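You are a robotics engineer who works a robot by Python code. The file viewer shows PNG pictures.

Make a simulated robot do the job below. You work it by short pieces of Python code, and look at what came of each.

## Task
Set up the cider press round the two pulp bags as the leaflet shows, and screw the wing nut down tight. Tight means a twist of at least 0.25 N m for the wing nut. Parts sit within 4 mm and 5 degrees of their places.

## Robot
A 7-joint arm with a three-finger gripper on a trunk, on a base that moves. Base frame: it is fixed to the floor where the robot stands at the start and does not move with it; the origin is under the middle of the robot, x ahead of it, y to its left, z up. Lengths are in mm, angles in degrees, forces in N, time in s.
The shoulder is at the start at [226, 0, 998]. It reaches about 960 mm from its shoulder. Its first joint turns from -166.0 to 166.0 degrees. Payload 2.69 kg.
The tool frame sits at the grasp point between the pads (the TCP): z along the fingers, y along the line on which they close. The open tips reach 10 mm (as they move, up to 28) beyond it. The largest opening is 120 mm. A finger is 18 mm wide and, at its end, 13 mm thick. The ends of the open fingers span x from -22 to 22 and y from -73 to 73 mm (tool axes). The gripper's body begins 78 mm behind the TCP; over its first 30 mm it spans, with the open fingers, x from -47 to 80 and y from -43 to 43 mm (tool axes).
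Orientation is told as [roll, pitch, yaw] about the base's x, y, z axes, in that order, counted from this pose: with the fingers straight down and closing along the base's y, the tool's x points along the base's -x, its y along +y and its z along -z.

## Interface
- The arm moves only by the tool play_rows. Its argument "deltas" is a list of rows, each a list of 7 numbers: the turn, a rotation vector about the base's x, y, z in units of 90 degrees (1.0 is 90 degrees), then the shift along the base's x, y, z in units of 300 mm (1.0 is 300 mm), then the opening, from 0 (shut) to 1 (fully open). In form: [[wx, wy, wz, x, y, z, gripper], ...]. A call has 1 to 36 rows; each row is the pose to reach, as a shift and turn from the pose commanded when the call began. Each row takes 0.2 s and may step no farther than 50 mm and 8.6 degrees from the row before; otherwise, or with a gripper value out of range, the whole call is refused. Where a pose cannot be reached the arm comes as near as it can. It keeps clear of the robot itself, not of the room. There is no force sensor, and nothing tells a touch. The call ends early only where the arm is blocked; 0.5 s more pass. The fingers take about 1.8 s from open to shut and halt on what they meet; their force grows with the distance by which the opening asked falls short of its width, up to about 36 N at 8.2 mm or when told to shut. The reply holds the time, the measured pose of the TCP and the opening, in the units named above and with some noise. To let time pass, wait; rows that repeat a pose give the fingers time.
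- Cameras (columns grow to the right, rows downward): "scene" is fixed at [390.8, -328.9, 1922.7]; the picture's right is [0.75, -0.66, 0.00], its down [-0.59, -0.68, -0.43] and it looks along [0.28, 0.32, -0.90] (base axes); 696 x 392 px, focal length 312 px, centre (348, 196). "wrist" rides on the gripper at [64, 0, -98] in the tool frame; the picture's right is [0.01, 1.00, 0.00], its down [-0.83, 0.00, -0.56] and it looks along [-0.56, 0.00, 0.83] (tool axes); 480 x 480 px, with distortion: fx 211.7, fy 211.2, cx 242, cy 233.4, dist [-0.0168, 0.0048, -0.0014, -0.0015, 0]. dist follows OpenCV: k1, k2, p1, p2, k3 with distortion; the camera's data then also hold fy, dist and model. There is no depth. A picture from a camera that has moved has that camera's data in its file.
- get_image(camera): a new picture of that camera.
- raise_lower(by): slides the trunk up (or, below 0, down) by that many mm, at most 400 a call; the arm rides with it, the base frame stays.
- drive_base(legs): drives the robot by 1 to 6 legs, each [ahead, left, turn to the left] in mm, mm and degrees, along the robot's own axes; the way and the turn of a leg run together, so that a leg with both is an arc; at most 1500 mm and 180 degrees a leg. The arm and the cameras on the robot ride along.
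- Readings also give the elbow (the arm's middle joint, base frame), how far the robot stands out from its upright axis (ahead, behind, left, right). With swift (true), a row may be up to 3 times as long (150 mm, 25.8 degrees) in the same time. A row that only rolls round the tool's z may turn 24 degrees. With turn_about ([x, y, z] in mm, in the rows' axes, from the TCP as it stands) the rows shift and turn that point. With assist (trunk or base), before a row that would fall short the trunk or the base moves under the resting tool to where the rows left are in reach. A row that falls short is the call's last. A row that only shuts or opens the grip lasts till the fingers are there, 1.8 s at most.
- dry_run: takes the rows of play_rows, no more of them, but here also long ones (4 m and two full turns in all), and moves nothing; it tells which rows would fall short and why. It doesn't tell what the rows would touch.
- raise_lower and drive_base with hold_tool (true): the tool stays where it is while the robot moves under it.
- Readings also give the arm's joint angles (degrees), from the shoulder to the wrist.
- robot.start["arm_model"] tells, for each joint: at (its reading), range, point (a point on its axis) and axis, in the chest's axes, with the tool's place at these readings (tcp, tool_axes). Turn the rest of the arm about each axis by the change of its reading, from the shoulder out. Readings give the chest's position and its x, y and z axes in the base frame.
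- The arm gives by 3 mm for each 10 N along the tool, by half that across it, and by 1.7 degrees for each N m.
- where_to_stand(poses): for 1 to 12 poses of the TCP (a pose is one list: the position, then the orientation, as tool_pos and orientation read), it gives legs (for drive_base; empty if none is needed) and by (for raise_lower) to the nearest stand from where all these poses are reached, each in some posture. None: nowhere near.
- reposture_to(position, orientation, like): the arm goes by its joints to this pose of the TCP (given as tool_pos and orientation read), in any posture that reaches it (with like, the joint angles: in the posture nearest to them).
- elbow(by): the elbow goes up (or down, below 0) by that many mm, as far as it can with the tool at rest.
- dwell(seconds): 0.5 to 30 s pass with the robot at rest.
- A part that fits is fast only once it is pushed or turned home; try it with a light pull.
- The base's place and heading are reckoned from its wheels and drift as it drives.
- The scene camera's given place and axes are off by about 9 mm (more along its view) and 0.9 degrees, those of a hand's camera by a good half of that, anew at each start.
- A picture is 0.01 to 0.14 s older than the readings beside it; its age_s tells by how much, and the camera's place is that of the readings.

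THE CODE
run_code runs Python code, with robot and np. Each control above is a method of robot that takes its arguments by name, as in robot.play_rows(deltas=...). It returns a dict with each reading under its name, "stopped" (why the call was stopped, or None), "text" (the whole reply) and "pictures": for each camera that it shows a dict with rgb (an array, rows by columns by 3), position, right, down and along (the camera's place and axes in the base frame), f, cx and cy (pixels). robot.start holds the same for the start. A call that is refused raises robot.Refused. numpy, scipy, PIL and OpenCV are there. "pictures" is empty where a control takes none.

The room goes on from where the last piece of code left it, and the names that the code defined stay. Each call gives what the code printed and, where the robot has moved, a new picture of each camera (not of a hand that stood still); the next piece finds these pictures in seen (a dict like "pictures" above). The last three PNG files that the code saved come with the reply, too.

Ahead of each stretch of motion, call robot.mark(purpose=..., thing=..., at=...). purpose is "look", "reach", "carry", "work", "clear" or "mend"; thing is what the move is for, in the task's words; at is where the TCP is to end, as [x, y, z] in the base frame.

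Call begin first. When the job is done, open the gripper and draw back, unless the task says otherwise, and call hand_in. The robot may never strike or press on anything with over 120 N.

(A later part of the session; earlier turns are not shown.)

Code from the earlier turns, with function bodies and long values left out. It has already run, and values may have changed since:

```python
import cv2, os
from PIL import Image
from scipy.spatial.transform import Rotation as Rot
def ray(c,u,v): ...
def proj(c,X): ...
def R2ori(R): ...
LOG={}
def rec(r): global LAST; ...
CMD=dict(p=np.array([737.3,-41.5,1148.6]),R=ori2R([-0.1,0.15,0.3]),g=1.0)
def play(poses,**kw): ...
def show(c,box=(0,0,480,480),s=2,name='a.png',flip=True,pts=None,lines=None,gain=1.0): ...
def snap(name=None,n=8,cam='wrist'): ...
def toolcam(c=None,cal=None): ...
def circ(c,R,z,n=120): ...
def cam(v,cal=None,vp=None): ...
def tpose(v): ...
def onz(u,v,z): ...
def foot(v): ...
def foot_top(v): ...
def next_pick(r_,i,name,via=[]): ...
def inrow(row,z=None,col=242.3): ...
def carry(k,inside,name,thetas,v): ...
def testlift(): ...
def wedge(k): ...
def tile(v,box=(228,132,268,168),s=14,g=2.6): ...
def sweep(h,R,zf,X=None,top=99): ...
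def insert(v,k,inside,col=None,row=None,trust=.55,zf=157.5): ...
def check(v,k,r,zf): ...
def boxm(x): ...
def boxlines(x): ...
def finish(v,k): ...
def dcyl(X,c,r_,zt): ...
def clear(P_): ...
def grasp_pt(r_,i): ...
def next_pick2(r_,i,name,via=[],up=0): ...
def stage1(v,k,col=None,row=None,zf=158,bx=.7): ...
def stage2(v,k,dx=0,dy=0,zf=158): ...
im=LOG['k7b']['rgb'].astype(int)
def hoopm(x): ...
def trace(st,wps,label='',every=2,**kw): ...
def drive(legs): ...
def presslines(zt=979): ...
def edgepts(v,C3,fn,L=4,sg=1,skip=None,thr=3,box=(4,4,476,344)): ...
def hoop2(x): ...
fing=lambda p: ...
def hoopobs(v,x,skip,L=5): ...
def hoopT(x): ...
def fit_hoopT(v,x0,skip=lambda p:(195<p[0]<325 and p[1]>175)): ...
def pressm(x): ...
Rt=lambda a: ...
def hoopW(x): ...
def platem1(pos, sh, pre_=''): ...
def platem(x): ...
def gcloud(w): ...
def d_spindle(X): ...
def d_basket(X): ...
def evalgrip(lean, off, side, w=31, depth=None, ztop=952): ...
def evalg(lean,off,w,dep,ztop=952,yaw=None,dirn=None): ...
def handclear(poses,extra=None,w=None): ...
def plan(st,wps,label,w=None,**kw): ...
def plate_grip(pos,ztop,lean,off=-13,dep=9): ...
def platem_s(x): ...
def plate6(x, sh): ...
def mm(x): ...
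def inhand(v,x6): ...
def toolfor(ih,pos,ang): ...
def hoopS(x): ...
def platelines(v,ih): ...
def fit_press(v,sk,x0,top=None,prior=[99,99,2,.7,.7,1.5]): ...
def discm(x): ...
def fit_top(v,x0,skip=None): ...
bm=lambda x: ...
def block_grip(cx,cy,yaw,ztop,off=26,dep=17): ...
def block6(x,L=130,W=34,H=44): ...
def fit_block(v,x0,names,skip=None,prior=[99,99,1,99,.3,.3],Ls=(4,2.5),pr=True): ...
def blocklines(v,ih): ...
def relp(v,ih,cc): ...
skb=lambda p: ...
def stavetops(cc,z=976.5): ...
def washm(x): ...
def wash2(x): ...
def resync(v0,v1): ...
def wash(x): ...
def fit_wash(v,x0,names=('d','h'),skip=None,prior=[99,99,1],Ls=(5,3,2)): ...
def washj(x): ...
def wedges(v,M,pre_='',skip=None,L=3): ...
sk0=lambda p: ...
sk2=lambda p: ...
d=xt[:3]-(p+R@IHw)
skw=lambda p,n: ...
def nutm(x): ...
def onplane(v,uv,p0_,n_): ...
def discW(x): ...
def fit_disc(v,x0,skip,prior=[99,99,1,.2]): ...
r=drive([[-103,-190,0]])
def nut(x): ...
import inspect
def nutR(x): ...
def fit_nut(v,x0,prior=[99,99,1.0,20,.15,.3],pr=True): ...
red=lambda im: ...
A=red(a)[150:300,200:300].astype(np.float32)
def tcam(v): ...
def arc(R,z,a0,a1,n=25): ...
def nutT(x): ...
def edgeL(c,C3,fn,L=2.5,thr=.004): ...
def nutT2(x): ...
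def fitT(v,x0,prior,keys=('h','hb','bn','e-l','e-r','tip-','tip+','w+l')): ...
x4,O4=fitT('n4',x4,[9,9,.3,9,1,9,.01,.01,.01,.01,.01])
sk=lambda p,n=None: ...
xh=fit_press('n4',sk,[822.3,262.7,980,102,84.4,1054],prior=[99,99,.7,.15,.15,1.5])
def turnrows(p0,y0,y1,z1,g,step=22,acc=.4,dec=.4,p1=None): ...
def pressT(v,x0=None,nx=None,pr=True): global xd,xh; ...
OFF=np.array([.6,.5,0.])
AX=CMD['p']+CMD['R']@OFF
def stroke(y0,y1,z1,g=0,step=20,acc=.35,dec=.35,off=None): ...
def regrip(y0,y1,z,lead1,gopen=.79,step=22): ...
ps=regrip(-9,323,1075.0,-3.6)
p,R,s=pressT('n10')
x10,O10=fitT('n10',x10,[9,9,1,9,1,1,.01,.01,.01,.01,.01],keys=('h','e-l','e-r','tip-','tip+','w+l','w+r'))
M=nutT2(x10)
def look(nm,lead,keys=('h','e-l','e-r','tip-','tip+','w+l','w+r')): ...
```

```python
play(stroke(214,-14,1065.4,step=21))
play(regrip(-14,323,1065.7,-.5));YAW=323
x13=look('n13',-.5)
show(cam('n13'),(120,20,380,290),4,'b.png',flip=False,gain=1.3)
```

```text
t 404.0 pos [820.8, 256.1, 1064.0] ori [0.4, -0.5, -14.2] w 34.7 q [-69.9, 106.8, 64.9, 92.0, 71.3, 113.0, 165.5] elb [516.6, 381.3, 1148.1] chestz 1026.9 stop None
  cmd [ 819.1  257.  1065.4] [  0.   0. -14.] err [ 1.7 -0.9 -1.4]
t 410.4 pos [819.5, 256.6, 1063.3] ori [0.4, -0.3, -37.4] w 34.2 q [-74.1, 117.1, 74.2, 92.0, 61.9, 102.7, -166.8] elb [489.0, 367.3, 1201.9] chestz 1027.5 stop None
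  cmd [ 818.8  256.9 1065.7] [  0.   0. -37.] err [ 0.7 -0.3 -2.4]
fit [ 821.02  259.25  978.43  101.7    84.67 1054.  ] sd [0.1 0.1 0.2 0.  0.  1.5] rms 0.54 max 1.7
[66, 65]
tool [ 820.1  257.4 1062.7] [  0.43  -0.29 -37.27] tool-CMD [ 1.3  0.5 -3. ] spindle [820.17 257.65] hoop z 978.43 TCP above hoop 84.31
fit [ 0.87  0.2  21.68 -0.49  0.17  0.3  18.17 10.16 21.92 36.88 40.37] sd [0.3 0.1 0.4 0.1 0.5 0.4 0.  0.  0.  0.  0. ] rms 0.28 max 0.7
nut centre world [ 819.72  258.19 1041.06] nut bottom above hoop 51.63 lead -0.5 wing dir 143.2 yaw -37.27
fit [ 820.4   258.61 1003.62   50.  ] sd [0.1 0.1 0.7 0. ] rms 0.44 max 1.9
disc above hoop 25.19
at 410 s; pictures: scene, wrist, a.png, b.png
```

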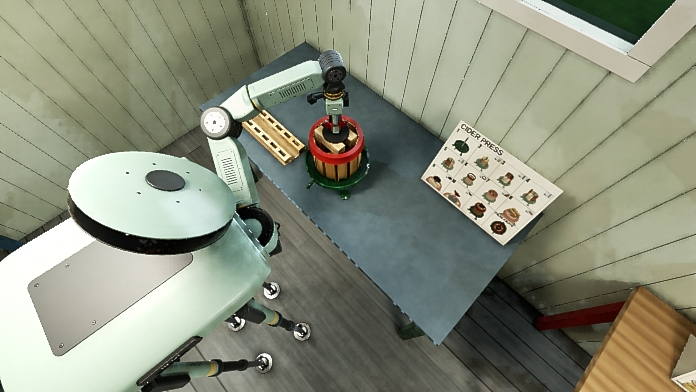

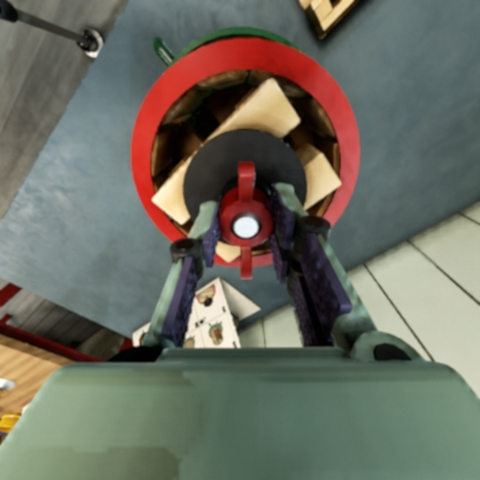

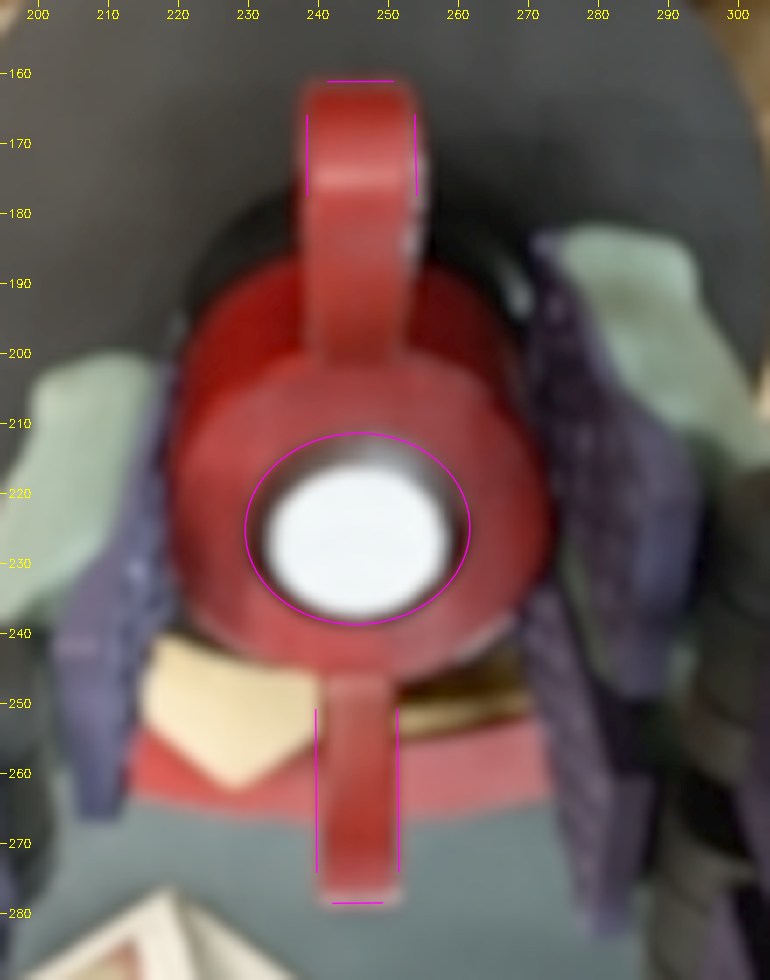

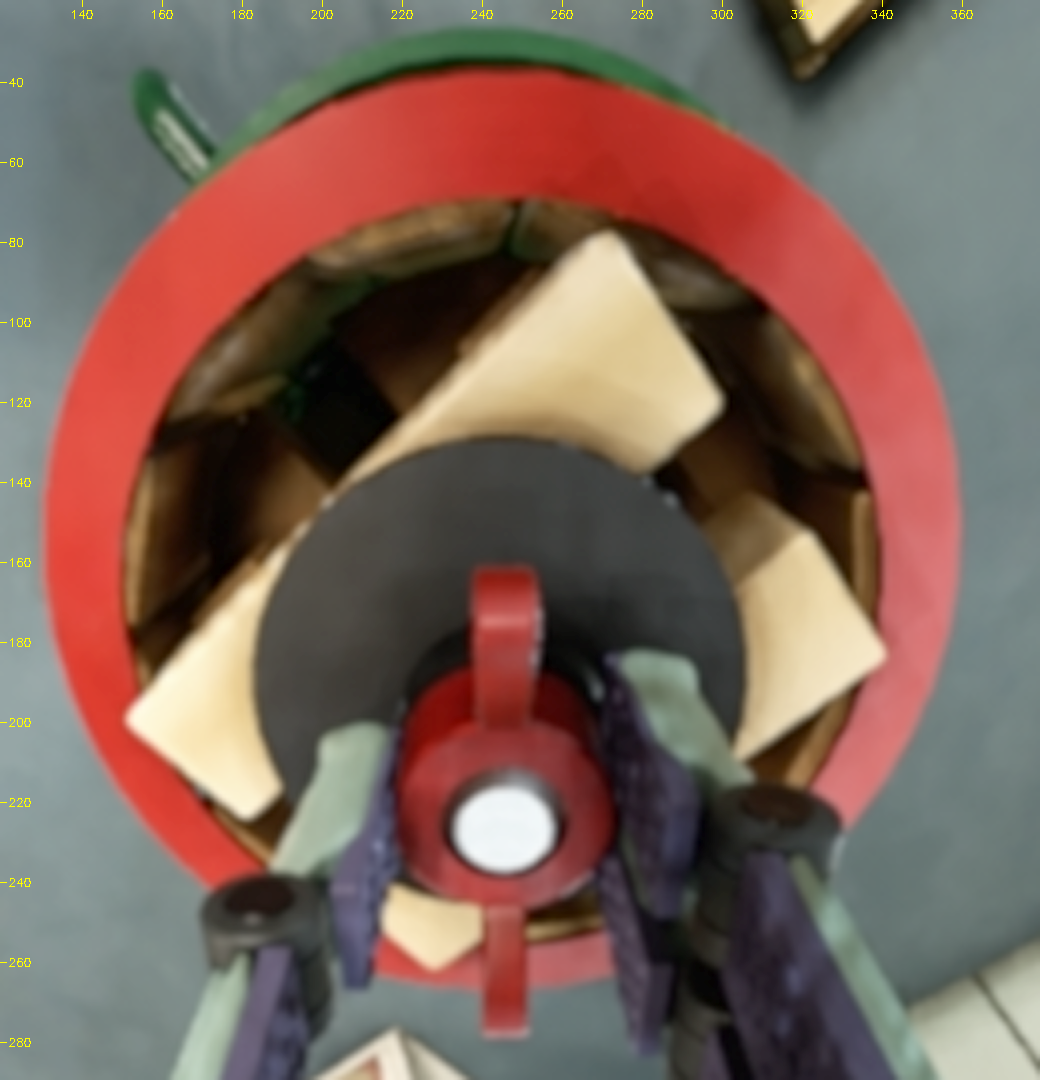

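```python
ims=[]
for v in('n4','n6','n9','n13'):
    p,R,s=pressT(v)
    xd_,E=fit_disc(v,[s[0]+.3,s[1]+.8,xh[2]+27,50.0],lambda q:q[1]>182 or (222<q[0]<290 and q[1]>155),prior=[1,1,9,.02])
    print(v,'disc above hoop',xd_[2]-xh[2],xd_[:2]-s)
    cc=np.r_[xd_[:2],0]
    show(cam(v),(205,152,285,205),8,'t.png',flip=False,lines=[circ(cc,20,xh[2]+47),circ(cc,20,xh[2]+27)],gain=2.0);a=np.array(Image.open('t.png'))
    show(cam(v),(205,152,285,205),8,'t.png',flip=False,gain=2.0);b=np.array(Image.open('t.png'))
    ims.append(np.hstack([a,b]))
Image.fromarray(np.vstack(ims[:2])).save('a.png');Image.fromarray(np.vstack(ims[2:])).save('b.png')
import os;os.remove('t.png')
```

```text
fit [ 819.94  260.1   978.48  101.76   84.55 1054.  ] sd [0.1 0.1 0.2 0.  0.  1.5] rms 0.59 max 2.3
[71, 72]
tool [ 822.1  259.7 1096.5] [  0.2   -0.35 -37.45] tool-CMD [ 3.3  2.8 30.8] spindle [819.09 258.5 ] hoop z 978.48 TCP above hoop 118.02
fit [ 819.36  259.13 1005.25   50.  ] sd [0.1 0.1 0.6 0. ] rms 0.59 max 1.9
n4 disc above hoop 26.766189417257692 [0.27207562 0.63582162]
fit [ 820.87  259.77  978.66  101.74   84.58 1054.  ] sd [0.1 0.1 0.2 0.  0.  1.5] rms 0.63 max 1.9
[70, 67]
tool [ 819.5  257.1 1080.5] [  0.33  -0.32 -37.51] tool-CMD [ 0.7  0.2 14.8] spindle [820.02 258.17] hoop z 978.66 TCP above hoop 101.82
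fit [ 820.44  258.97 1004.34   50.  ] sd [0.1 0.1 0.7 0. ] rms 0.4 max 1.8
n6 disc above hoop 25.68701074466719 [0.41258049 0.80181535]
fit [ 820.73  259.11  979.76  101.77   84.54 1054.  ] sd [0.1 0.1 0.2 0.  0.  1.5] rms 0.73 max 2.2
[67, 69]
tool [ 820.1  256.6 1074.3] [ 0.38 -0.5  -9.41] tool-CMD [ 1.3 -0.3  8.6] spindle [819.88 257.51] hoop z 979.76 TCP above hoop 94.52
fit [ 820.3   258.3  1005.19   50.  ] sd [0.1 0.1 0.8 0. ] rms 0.31 max 0.9
n9 disc above hoop 25.426527914313624 [0.42358484 0.7833807 ]
fit [ 821.03  259.25  978.47  101.7    84.66 1054.  ] sd [0.1 0.1 0.2 0.  0.  1.5] rms 0.53 max 1.8
[66, 65]
tool [ 820.1  257.4 1062.7] [  0.43  -0.29 -37.27] tool-CMD [ 1.3  0.5 -3. ] spindle [820.18 257.65] hoop z 978.47 TCP above hoop 84.26
fit [ 820.4   258.61 1003.61   50.  ] sd [0.1 0.1 0.7 0. ] rms 0.44 max 1.9
n13 disc above hoop 25.13043734530254 [0.22459922 0.96041924]
at 410 s; pictures: a.png, b.png
```

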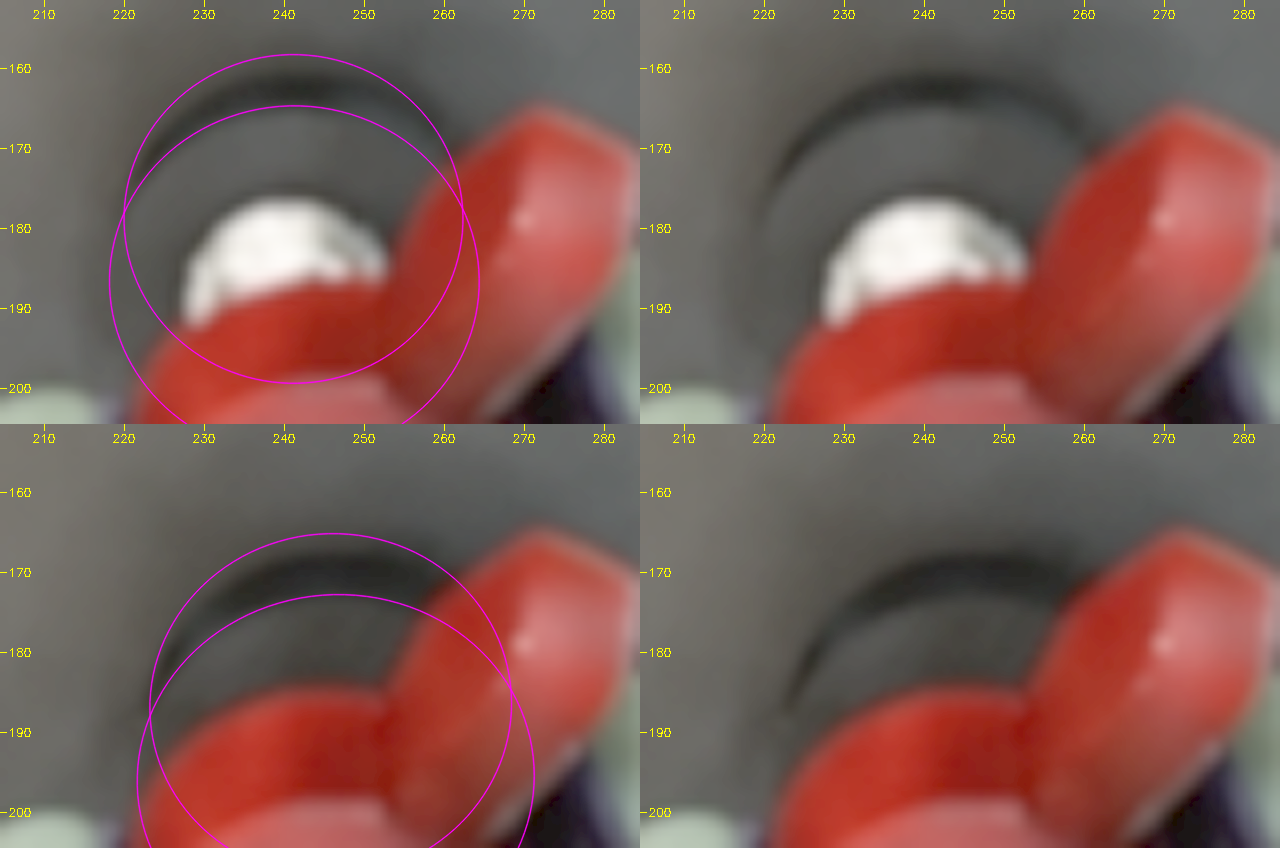

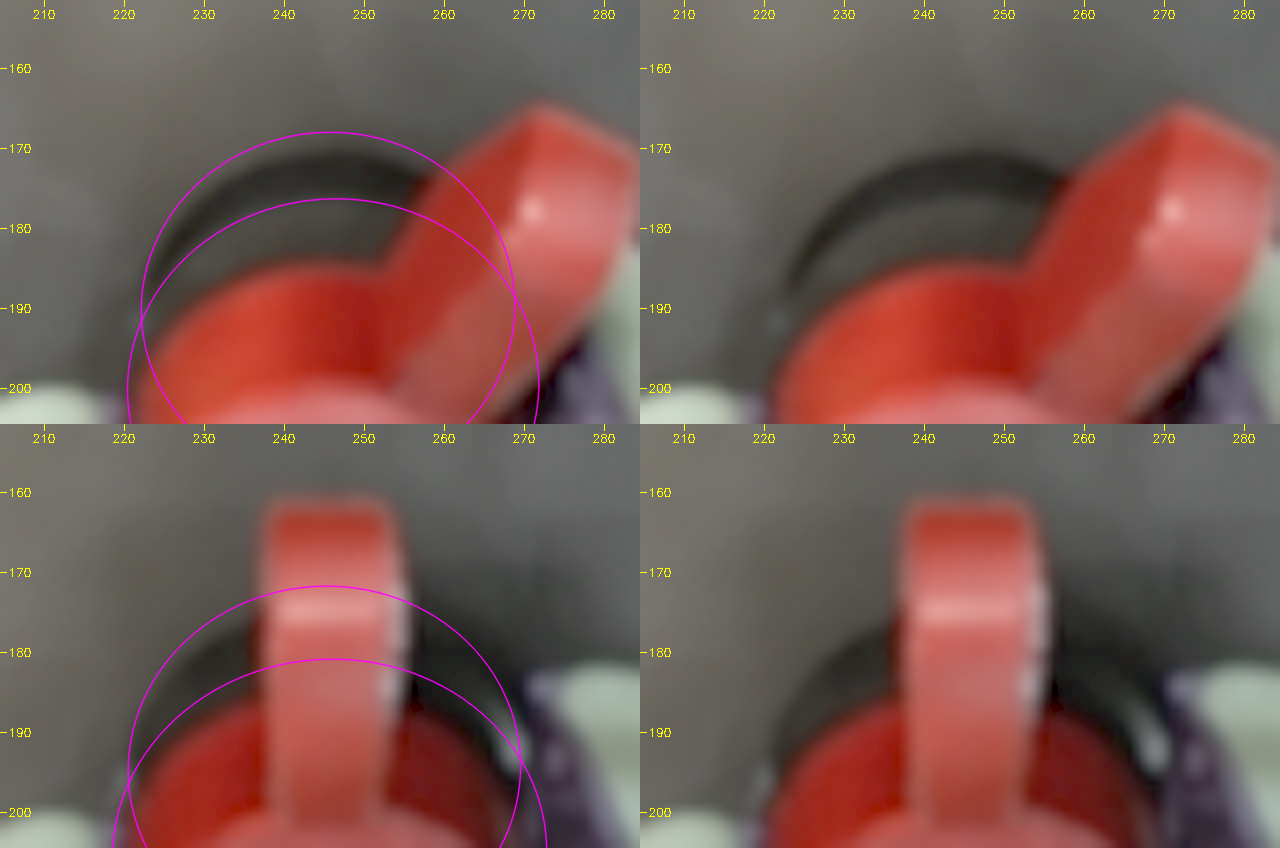

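```python
play(stroke(323,73,1062.9,step=20,dec=.25));YAW=73
x14=look('n14',-.5)
show(cam('n14'),(120,20,380,290),4,'b.png',flip=False,gain=1.3)
```

```text
t 413.9 pos [820.6, 258.3, 1060.3] ori [0.3, -0.1, 73.4] w 34.2 q [-71.6, 111.0, 69.4, 91.6, 67.4, 108.9, 80.0] elb [506.6, 378.1, 1167.2] chestz 1027.3 stop None
  cmd [ 819.3  258.1 1062.9] [ 0.  0. 73.] err [ 1.3  0.2 -2.6]
fit [ 820.65  260.9   978.9   101.76   84.55 1054.  ] sd [0.1 0.1 0.2 0.  0.  1.5] rms 0.75 max 2.3
[64, 65]
tool [ 820.2  260.  1060.1] [ 0.31 -0.17 73.34] tool-CMD [ 0.9  2.  -2.8] spindle [819.8 259.3] hoop z 978.9 TCP above hoop 81.2
fit [ 0.81  0.53 22.46 -1.74  1.07  0.44 18.17 10.13 21.92 36.88 40.38] sd [0.3 0.2 0.5 0.3 0.6 0.5 0.  0.  0.  0.  0. ] rms 0.45 max 1.1
nut centre world [ 819.36  259.52 1037.65] nut bottom above hoop 47.75 lead -1.7 wing dir 75.1 yaw 73.34
fit [ 819.46  259.87 1006.16   50.  ] sd [0.1 0.1 0.7 0. ] rms 0.41 max 1.1
disc above hoop 27.26
at 414 s; pictures: scene, wrist, a.png, b.png
```

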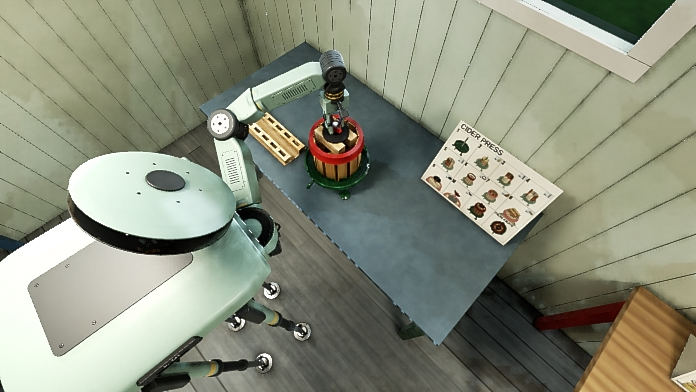

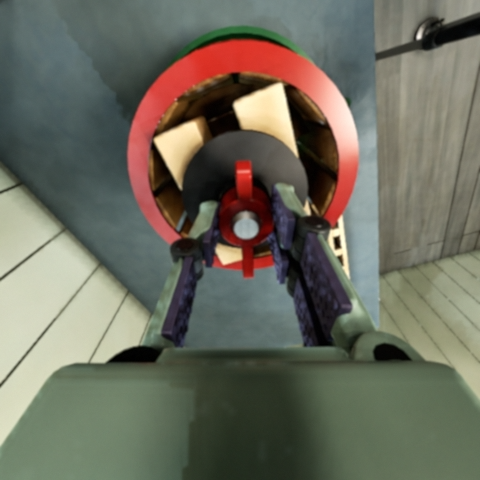

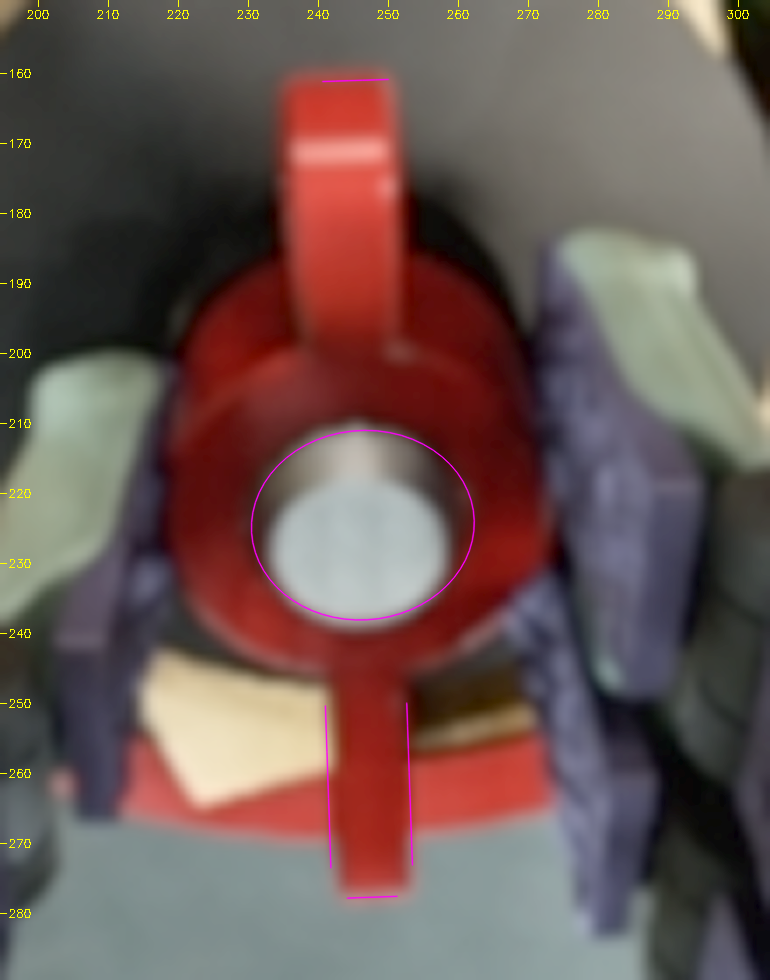

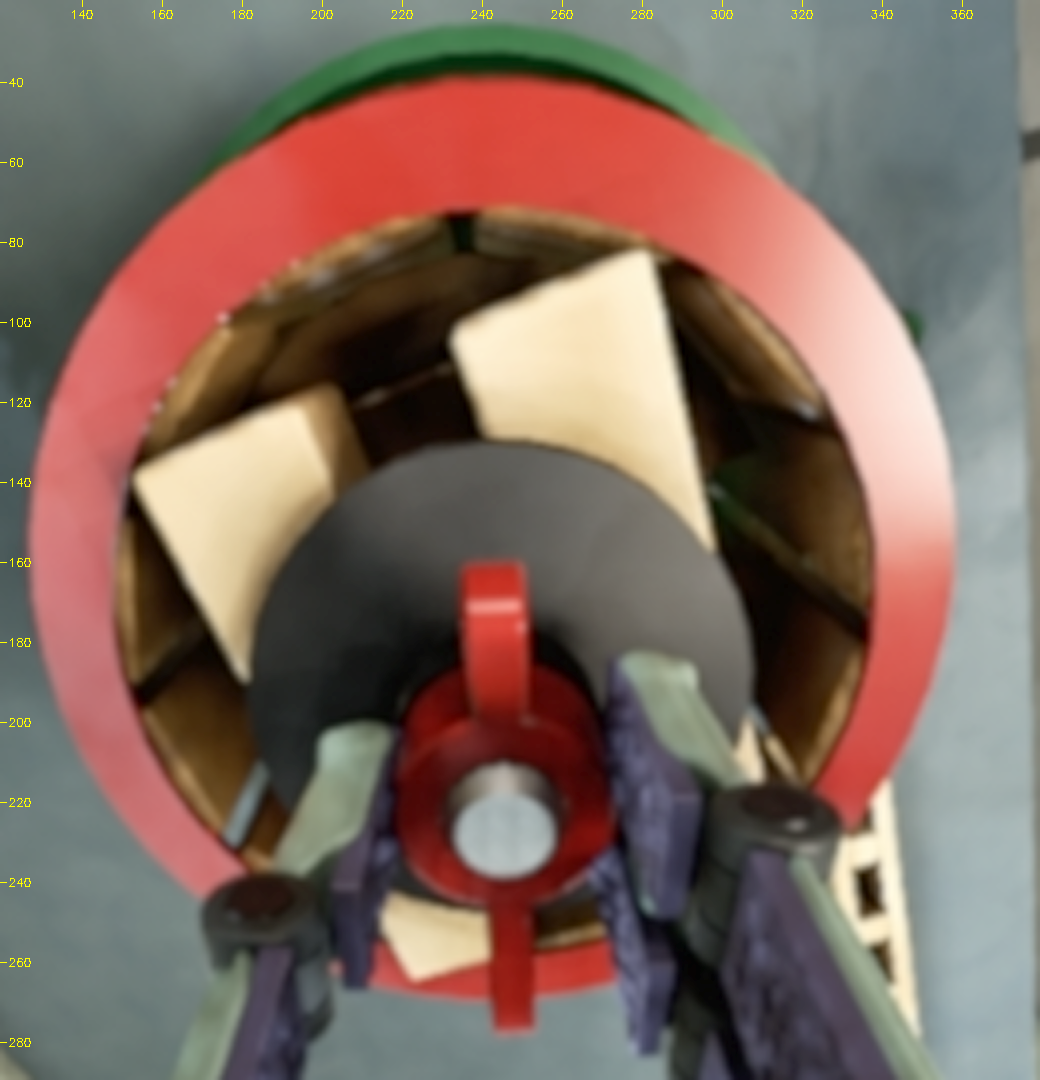

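```python
rows=[]
for k,v in LOG.items():
    if isinstance(v,dict) and 'cR' in v and 'rR' in v and abs(v['cR'][2,2]+1)<1e-3:
        yc=R2ori(v['cR'])[2];yr=R2ori(v['rR'])[2];yt=R2ori(tpose(k)[1])[2] if v['rgb'].shape[0]==480 else np.nan
        rows.append((k,yc,(yr-yc+180)%360-180,(yt-yc+180)%360-180))
A=np.array([r[1:] for r in rows])
for r in rows[-32:]: print(r[0],np.round(r[1:],2))
for lo in range(-180,180,30):
    m=(A[:,0]>=lo)&(A[:,0]<lo+30)
    if m.sum(): print(lo,m.sum(),np.nanmean(A[m,1:],0).round(2),np.nanstd(A[m,1:],0).round(2))
ys=[]
for i in range(12):
    r=robot.get_image(camera='wrist');c=r['pictures']['wrist']
    ys.append(np.degrees(np.arctan2(c['right'][1],c['right'][0])))
print(np.round(ys,2),r['text'][:400])
```

```text
Traceback (most recent call last):
  File "code221", line 4, in <module>
    yc=R2ori(v['cR'])[2];yr=R2ori(v['rR'])[2];yt=R2ori(tpose(k)[1])[2] if v['rgb'].shape[0]==480 else np.nan
                            ~~~~~^^^^^^^^^
  File "code4", line 6, in R2ori
    def R2ori(R): return Rot.from_matrix(R@R0).as_euler('xyz',degrees=True)
                                         ~^~~
ValueError: matmul: Input operand 0 does not have enough dimensions (has 0, gufunc core with signature (n?,k),(k,m?)->(n?,m?) requires 1)
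at 414 s; pictures: none, as the robot has not moved
```

```python
rows=[]
for k,v in LOG.items():
    if isinstance(v,dict) and np.shape(v.get('cR'))==(3,3) and np.shape(v.get('rR'))==(3,3) and abs(v['cR'][2,2]+1)<1e-3 and v['rgb'].shape[0]==480:
        yc=R2ori(v['cR'])[2];yr=R2ori(v['rR'])[2];yt=R2ori(tpose(k)[1])[2]
        rows.append((k,yc,(yr-yc+180)%360-180,(yt-yc+180)%360-180))
A=np.array([r[1:] for r in rows])
for r in rows[-32:]: print(r[0],np.round(r[1:],2))
for lo in range(-180,180,30):
    m=(A[:,0]>=lo)&(A[:,0]<lo+30)
    if m.sum(): print(lo,m.sum(),np.nanmean(A[m,1:],0).round(2),np.nanstd(A[m,1:],0).round(2))
ys=[]
for i in range(12):
    r=robot.get_image(camera='wrist');c=r['pictures']['wrist']
    ys.append(np.degrees(np.arctan2(c['right'][1],c['right'][0])))
print(np.round(ys,2),r['text'][:400])
```

```text
e1 [97.89  0.21  0.3 ]
e2 [97.89  0.21  0.22]
e3 [94.06  0.04  0.08]
e4 [94.06 -0.06  0.04]
e5 [94.06 -0.06  0.01]
e6 [94.06  0.04 -0.01]
e7 [94.06 -0.06 -0.05]
dv2 [94.36 -0.26 -0.23]
wa0 [94.    0.1   0.14]
wa1 [94.   -0.1   0.02]
wa2 [94.   -0.3  -0.27]
wa3 [94.   -0.3  -0.17]
wa4 [94.   -0.3  -0.19]
wa5 [94.  -0.2 -0.1]
wa6 [94.   -0.2  -0.17]
wa7 [94.   -0.3  -0.37]
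dv3 [94.2  -0.4  -0.33]
n0 [94.25 -0.45 -0.37]
n1 [-151.4    -0.5    -0.54]
n2 [-151.4    -0.6    -0.67]
n3 [-151.4    -0.5    -0.57]
n4 [-37.    -0.5   -0.45]
n5 [-37.    -0.6   -0.55]
n6 [-37.    -0.7   -0.51]
n7 [-37.    -0.7   -0.52]
n8 [-37.    -0.7   -0.52]
n9 [-9.   -0.5  -0.41]
n10 [-37.    -0.2   -0.06]
n11 [-37.    -0.3   -0.16]
n12 [-146.     -0.4    -0.38]
n13 [-37.    -0.4   -0.27]
n14 [73.    0.4   0.34]
-180 11 [-0.13 -0.07] [0.27 0.33]
-150 1 [-0.4  -0.38] [0. 0.]
-90 4 [0.16 0.17] [0.09 0.03]
-60 8 [-0.51 -0.38] [0.18 0.18]
-30 3 [-0.22 -0.11] [0.2  0.21]
0 7 [0.02 0.08] [0.08 0.14]
30 2 [-0.13 -0.03] [0.05 0.07]
60 9 [-0.03  0.01] [0.22 0.18]
90 41 [-0.1  -0.04] [0.17 0.17]
120 6 [-0.14 -0.07] [0.09 0.03]
150 2 [0.08 0.03] [0.09 0.12]
[163.57 163.57 163.57 163.57 163.57 163.57 163.57 163.57 163.57 163.57 163.57 163.57] taken
at 414 s; pictures: none, as the robot has not moved
```

```python
play(stroke(73,58,1062.75,step=4,acc=.6,dec=.6));YAW=58
x15=look('n15',-2,keys=('e-l','e-r','tip-','tip+','w+l','w+r'))
show(cam('n15'),(120,20,380,290),4,'b.png',flip=False,gain=1.3)
```

```text
t 415.3 pos [821.1, 257.5, 1059.8] ori [0.2, -0.1, 57.9] w 34.9 q [-70.9, 109.2, 67.7, 91.8, 68.9, 110.5, 94.4] elb [511.2, 384.0, 1156.9] chestz 1027.3 stop None
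  cmd [ 819.4  257.9 1062.8] [ 0.  0. 58.] err [ 1.7 -0.4 -3. ]
fit [ 821.39  259.9   979.9   101.83   84.47 1054.  ] sd [0.1 0.1 0.2 0.  0.  1.5] rms 0.78 max 1.9
[64, 66]
tool [ 820.9  257.7 1061. ] [ 0.17 -0.18 57.95] tool-CMD [ 1.5 -0.2 -1.7] spindle [820.54 258.3 ] hoop z 979.9 TCP above hoop 81.11
fit [ 3.07  0.46 17.67 -1.13  1.08  0.53 18.17 10.16 21.92 36.88 40.37] sd [0.4 0.2 0.5 0.2 0.5 0.5 0.  0.  0.  0.  0. ] rms 0.37 max 0.8
nut centre world [ 818.86  255.44 1043.34] nut bottom above hoop 52.44 lead -1.1 wing dir 59.1 yaw 57.95
fit [ 820.12  258.98 1006.19   50.  ] sd [0.1 0.1 0.7 0. ] rms 0.38 max 0.9
disc above hoop 26.28
at 415 s; pictures: scene, wrist, a.png, b.png
```

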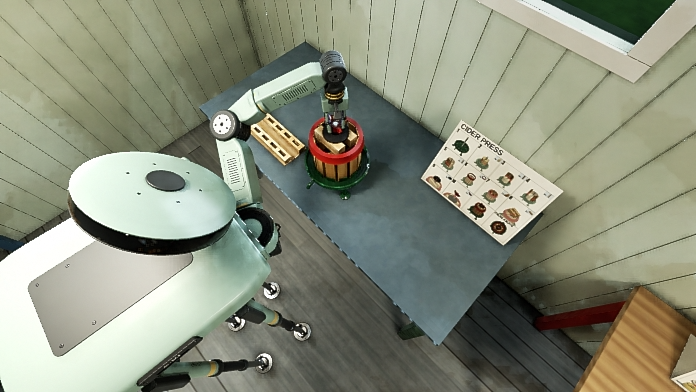

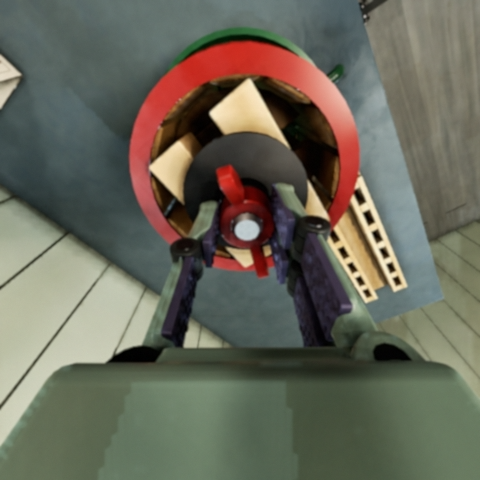

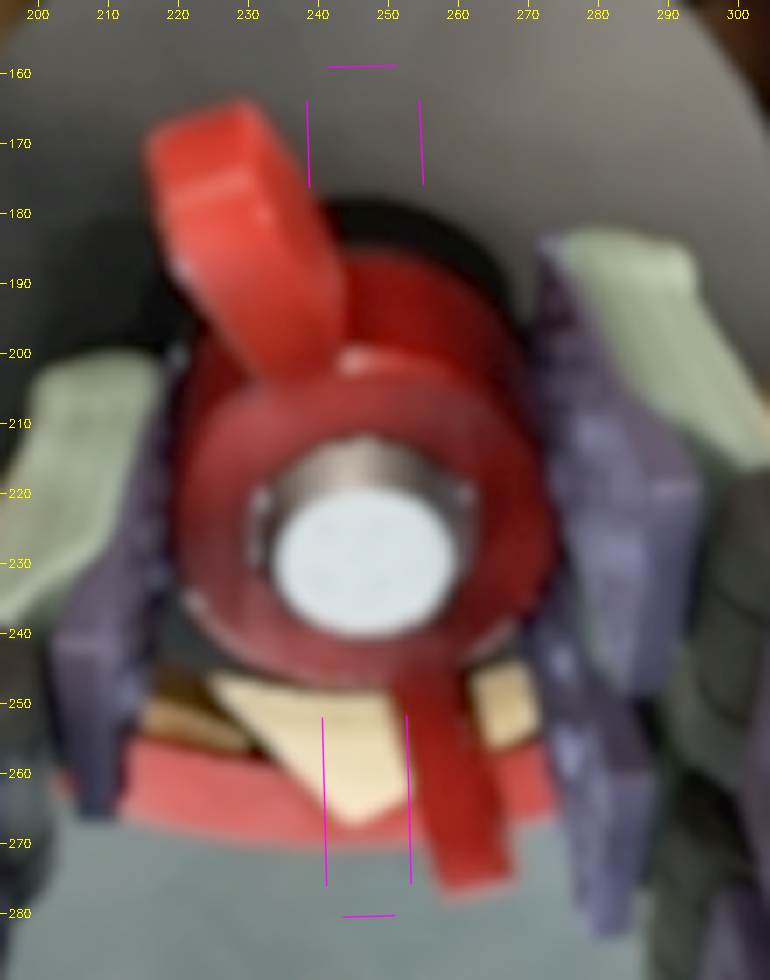

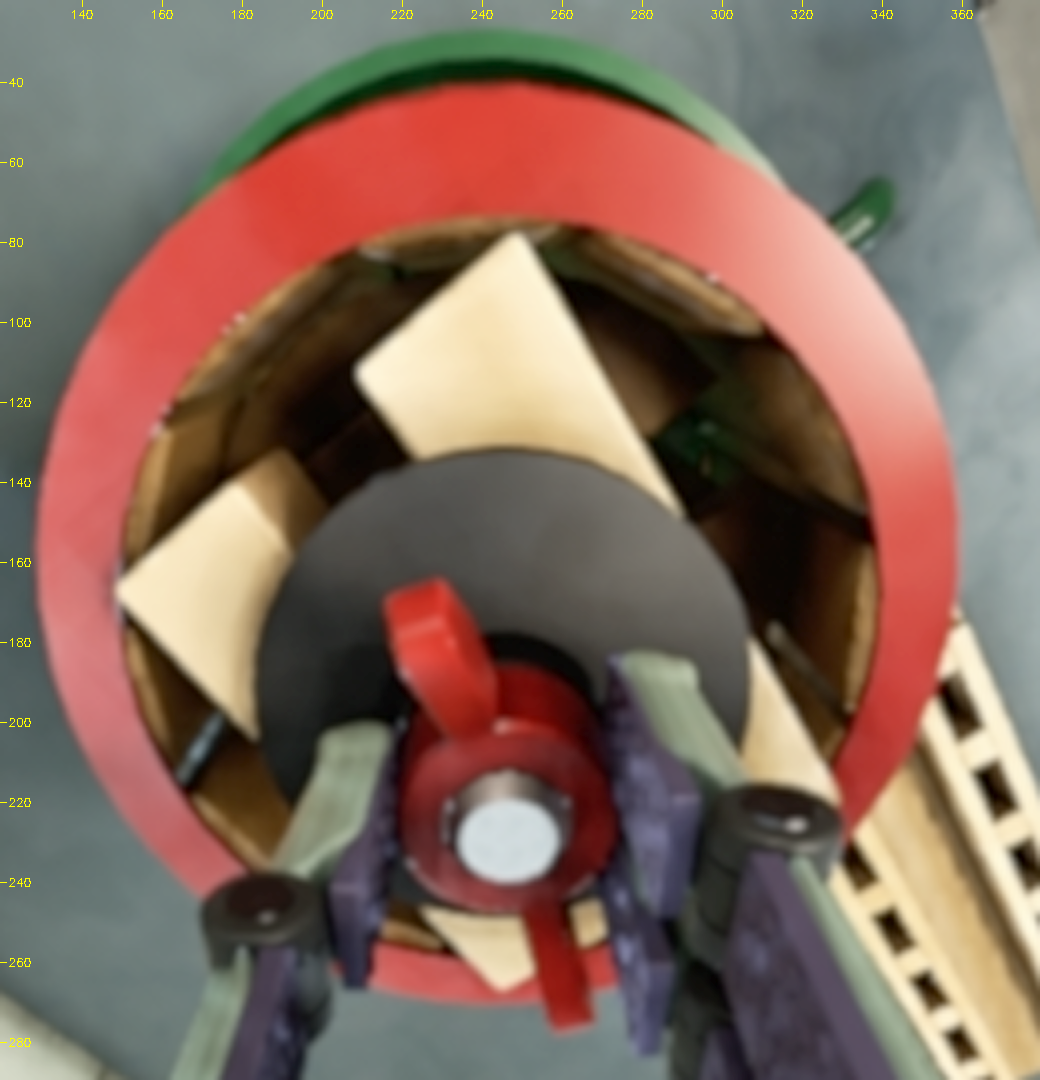

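```python
def wing(nm,lead):
    x=x4.copy();x[3]=lead;x[2]=21.4;x[4:6]=0;x[:2]=[.6,.5]
    x,O=fitT(nm,x,[9,9,.3,9,.3,.3,.01,.01,.01,.01,.01],keys=('e-l','e-r','tip-','tip+','w+l'))
    return x,O
x15,O=wing('n15',-17)
x14,_=wing('n14',-1.7)
def benchdir(v,Rt=None):
    """direction of the bench's front edge, reckoned with the commanded tool orientation"""
    c=cam(v);p,R=tpose(v);tc=toolcam(v)
    Rt=LOG[v]['cR'] if Rt is None else Rt
    E0=BE
    im=c['rgb'].astype(np.float32)
    C3=np.linspace(E0[0],E0[1],400);P2=proj(c,C3)
    ok=(P2[:,0]>8)&(P2[:,0]<472)&(P2[:,1]>8)&(P2[:,1]<335)&((C3-c['position'])@c['along']>50)
    C3=C3[ok];C3=C3[np.linspace(0,len(C3)-1,150).astype(int)]
    E=edgepts(v,C3,lambda V:(V[:,2]-V[:,0])/(V.sum(1)+20)*400,4,0,None,1.5)
    D=np.array([ray(tc,e) for e in E])@Rt.T
    Q=D[:,:2]/-D[:,2:]*(c['position'][2]-739.5);w=np.ones(len(Q))
    for it in range(12):
        a,b=np.polyfit(Q[:,1],Q[:,0],1,w=w);r=(Q[:,0]-a*Q[:,1]-b)/(np.linalg.norm(Q,axis=1)/400+.5);w=1/np.sqrt(1+(r/.5)**4)/(np.linalg.norm(Q,axis=1)/400+.5)
    return np.degrees(np.arctan(-a)),int((np.abs(r)<1).sum()),E
c=cam('n15')
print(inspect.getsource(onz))
BE=np.array([onz(c,(363,10),739.5),onz(c,(441,290),739.5)]);print(BE)
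d=BE[1]-BE[0];BE=np.array([BE[0]-d*.3,BE[1]])
for v in('n0','n14','n15'):
    a,n,E=benchdir(v);print(v,round(a,3),n)
im=cv2.resize(c['rgb'],None,fx=2,fy=2)
for e in E: cv2.circle(im,(int(e[0]*2+.5),int(e[1]*2+.5)),1,(255,0,255),-1)
Image.fromarray(im).save('b.png')
M=nutT2(x15)
show(tcam('n15'),(195,150,305,290),7,'a.png',flip=False,lines=[M[o[1]] for o in O],gain=1.5)
```

```text
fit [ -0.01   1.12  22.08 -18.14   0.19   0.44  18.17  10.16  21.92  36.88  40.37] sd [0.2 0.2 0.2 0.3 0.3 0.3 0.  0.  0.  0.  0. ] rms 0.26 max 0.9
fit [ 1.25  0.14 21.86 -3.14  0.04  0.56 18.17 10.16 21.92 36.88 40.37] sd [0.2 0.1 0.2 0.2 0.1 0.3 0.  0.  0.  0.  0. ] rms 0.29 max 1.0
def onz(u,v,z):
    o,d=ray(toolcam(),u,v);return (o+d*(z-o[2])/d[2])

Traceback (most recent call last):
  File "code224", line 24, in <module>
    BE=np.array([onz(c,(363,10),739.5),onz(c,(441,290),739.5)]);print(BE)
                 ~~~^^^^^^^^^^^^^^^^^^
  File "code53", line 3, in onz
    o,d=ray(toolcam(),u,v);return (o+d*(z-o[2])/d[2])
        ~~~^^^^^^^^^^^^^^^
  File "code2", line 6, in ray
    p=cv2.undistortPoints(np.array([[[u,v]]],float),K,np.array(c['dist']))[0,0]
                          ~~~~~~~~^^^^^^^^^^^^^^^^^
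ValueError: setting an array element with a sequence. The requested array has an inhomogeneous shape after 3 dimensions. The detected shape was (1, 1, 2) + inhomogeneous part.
at 415 s; pictures: none, as the robot has not moved
```

```python
def onw(c,uv,z):
    o,d=ray(c,*uv);return o+d*(z-o[2])/d[2]
def benchdir(v,Rt=None):
    c=cam(v);p,R=tpose(v);tc=toolcam(v)
    Rt=LOG[v]['cR'] if Rt is None else Rt
    C3=np.linspace(BE[0],BE[1],400);P2=proj(c,C3)
    ok=(P2[:,0]>8)&(P2[:,0]<472)&(P2[:,1]>8)&(P2[:,1]<335)&((C3-c['position'])@c['along']>50)
    C3=C3[ok];C3=C3[np.linspace(0,len(C3)-1,150).astype(int)]
    E=edgepts(v,C3,lambda V:(V[:,2]-V[:,0])/(V.sum(1)+20)*400,4,0,None,1.5)
    D=np.array([ray(tc,*e)[1] for e in E])@Rt.T
    Q=D[:,:2]/-D[:,2:]*(c['position'][2]-739.5);sc=np.linalg.norm(Q,axis=1)/400+.5;w=1/sc
    for it in range(12):
        a,b=np.polyfit(Q[:,1],Q[:,0],1,w=w);r=(Q[:,0]-a*Q[:,1]-b)/sc;w=1/np.sqrt(1+(r/.7)**4)/sc
    return np.degrees(np.arctan(-a)),int((np.abs(r)<1).sum()),E
c=cam('n15')
BE=np.array([onw(c,(363,10),739.5),onw(c,(441,290),739.5)]);print(BE)
d=BE[1]-BE[0];BE=np.array([BE[0]-d*.3,BE[1]])
for v in('n0','n14','n15'):
    a,n,E=benchdir(v);print(v,round(a,3),n,'with measured R',round(benchdir(v,tpose(v)[1])[0],3))
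im=cv2.resize(c['rgb'],None,fx=2,fy=2)
for e in E: cv2.circle(im,(int(e[0]*2+.5),int(e[1]*2+.5)),1,(255,0,255),-1)
Image.fromarray(im).save('b.png')
M=nutT2(x15)
show(tcam('n15'),(195,150,305,290),7,'a.png',flip=False,lines=[M[o[1]] for o in O],gain=1.5)
```

```text
[[582.69499189 203.91358814 739.5       ]
 [530.38364731 935.49022969 739.5       ]]
n0 4.865 86 with measured R 4.594
n14 3.67 131 with measured R 4.153
n15 4.469 142 with measured R 4.538
at 415 s; pictures: b.png, a.png
```

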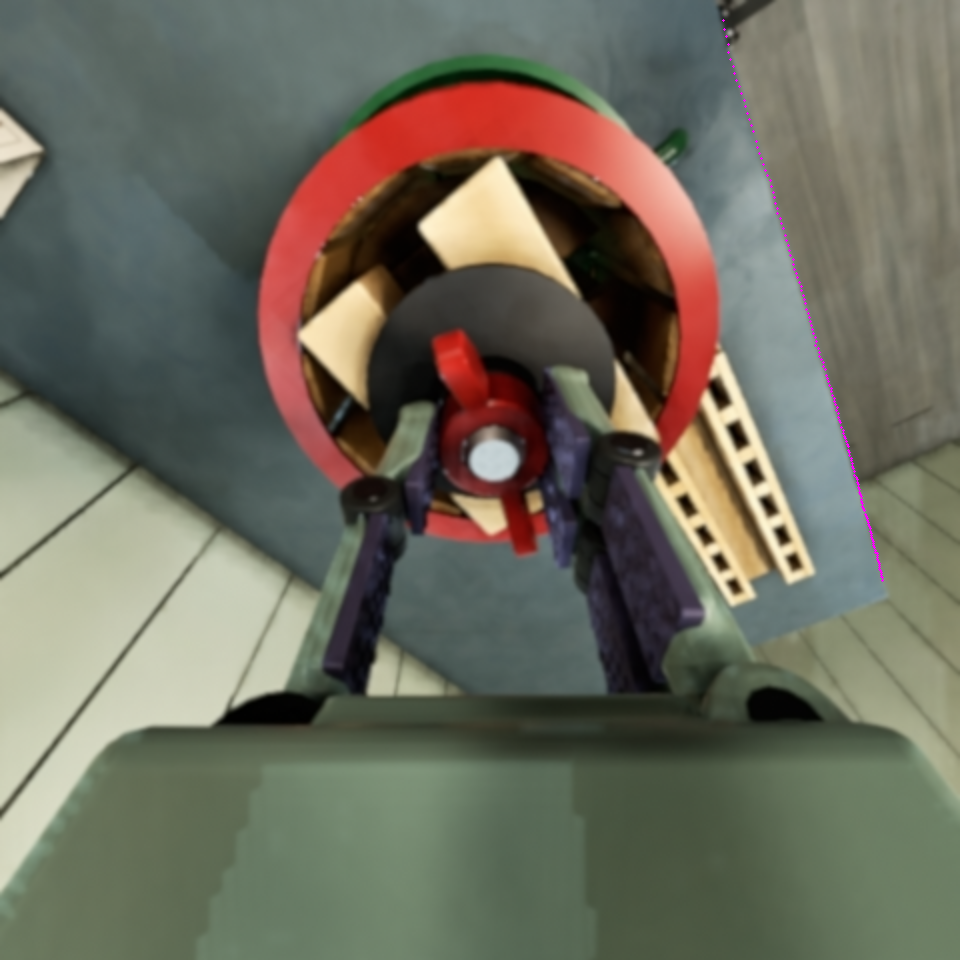

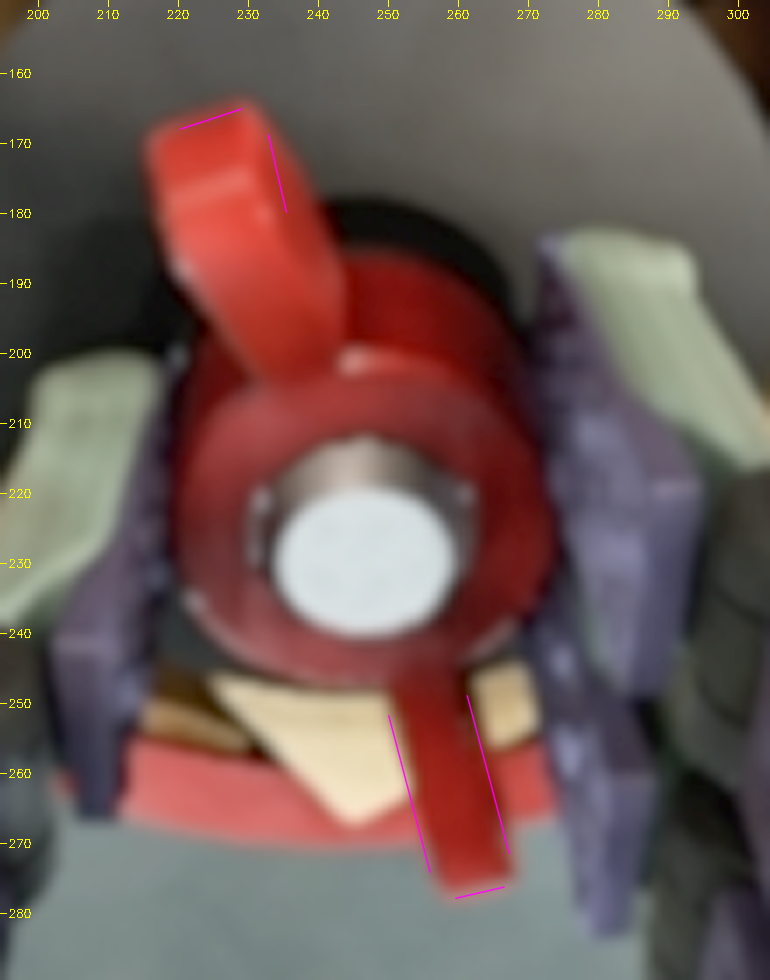

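```python
def tight(nm,y1,lead,step=3.5):
    global YAW
    play(stroke(YAW,y1,CMD['p'][2],step=step,acc=.6,dec=.5));YAW=y1
    snap(nm);x,O=wing(nm,lead);a,n,E=benchdir(nm)
    yr=R2ori(tpose(nm)[1])[2]
    print('bench',round(a,2),'lag vs n15',round(4.47-a,2),'reading lag',round(yr-y1,2),'lead',x[3].round(2),'wing dir',round(y1+(4.47-a)-x[3],2),'width',LAST['width'])
    M=nutT2(x)
    show(tcam(nm),(195,150,305,290),7,'a.png',flip=False,lines=[M[o[1]] for o in O],gain=1.5)
    return x
print('wing dir before',58-x15[3])
x16=tight('n16',46,-30)
```

```text
wing dir before 76.13864377680494
t 416.6 pos [819.5, 257.0, 1060.0] ori [0.2, -0.1, 46.3] w 34.5 q [-71.4, 110.3, 68.6, 92.1, 67.8, 109.4, 106.4] elb [506.4, 380.6, 1165.1] chestz 1027.3 stop None
  cmd [ 819.4  257.7 1062.8] [ 0.  0. 46.] err [ 0.1 -0.7 -2.8]
fit [ -0.19   0.34  21.02 -30.11  -0.06  -0.43  18.17  10.16  21.92  36.88  40.37] sd [0.3 0.5 0.3 1.  0.3 0.3 0.  0.  0.  0.  0. ] rms 0.38 max 1.3
bench 4.3 lag vs n15 0.17 reading lag 0.36 lead -30.11 wing dir 76.28 width 34.5
at 417 s; pictures: scene, wrist, a.png
```

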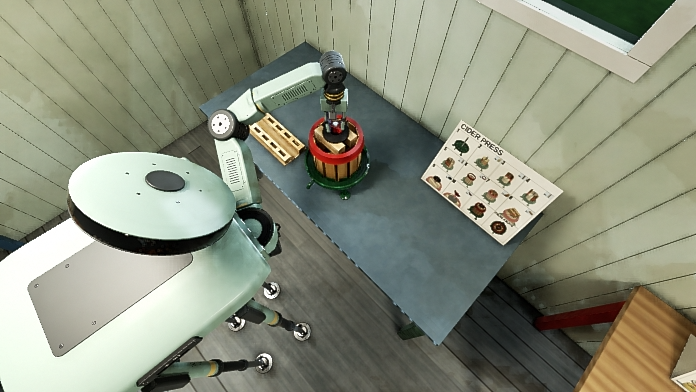

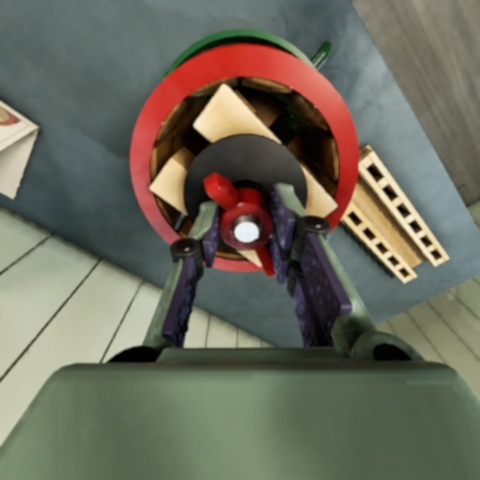

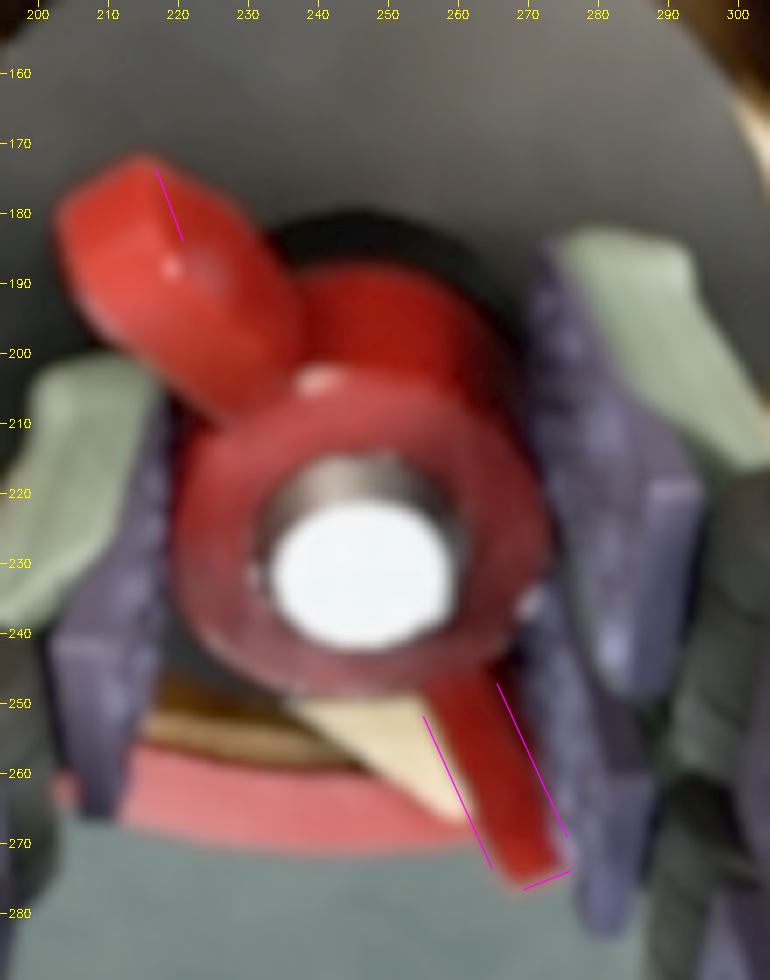

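```python
def wing(nm,lead,xy=(-1.5,.6)):
    x=x4.copy();x[3]=lead;x[2]=21.6;x[4:6]=0;x[:2]=xy
    x,O=fitT(nm,x,[9,9,.3,9,.3,.3,.01,.01,.01,.01,.01],keys=('e-l','e-r','tip-','tip+','w+l','w+r'))
    return x,O
x16,_=wing('n16',-30)
x17=tight('n17',43,-32,step=1.5)
```

```text
fit [ -1.76   0.16  22.02 -30.83  -0.13   0.14  18.17  10.16  21.92  36.88  40.37] sd [0.2 0.1 0.2 0.2 0.3 0.3 0.  0.  0.  0.  0. ] rms 0.45 max 1.2
t 417.5 pos [819.3, 257.0, 1060.1] ori [0.3, 0.1, 43.9] w 34.5 q [-71.3, 110.1, 68.5, 91.9, 68.0, 109.8, 108.7] elb [508.2, 381.4, 1162.8] chestz 1027.3 stop None
  cmd [ 819.4  257.7 1062.8] [ 0.  0. 43.] err [-0.1 -0.7 -2.7]
fit [ -1.75   0.11  22.05 -32.19   0.06   0.19  18.17  10.16  21.92  36.88  40.37] sd [0.2 0.1 0.2 0.2 0.3 0.3 0.  0.  0.  0.  0. ] rms 0.35 max 1.1
bench 3.61 lag vs n15 0.86 reading lag 0.97 lead -32.19 wing dir 76.06 width 34.5
at 417 s; pictures: scene, wrist, a.png
```

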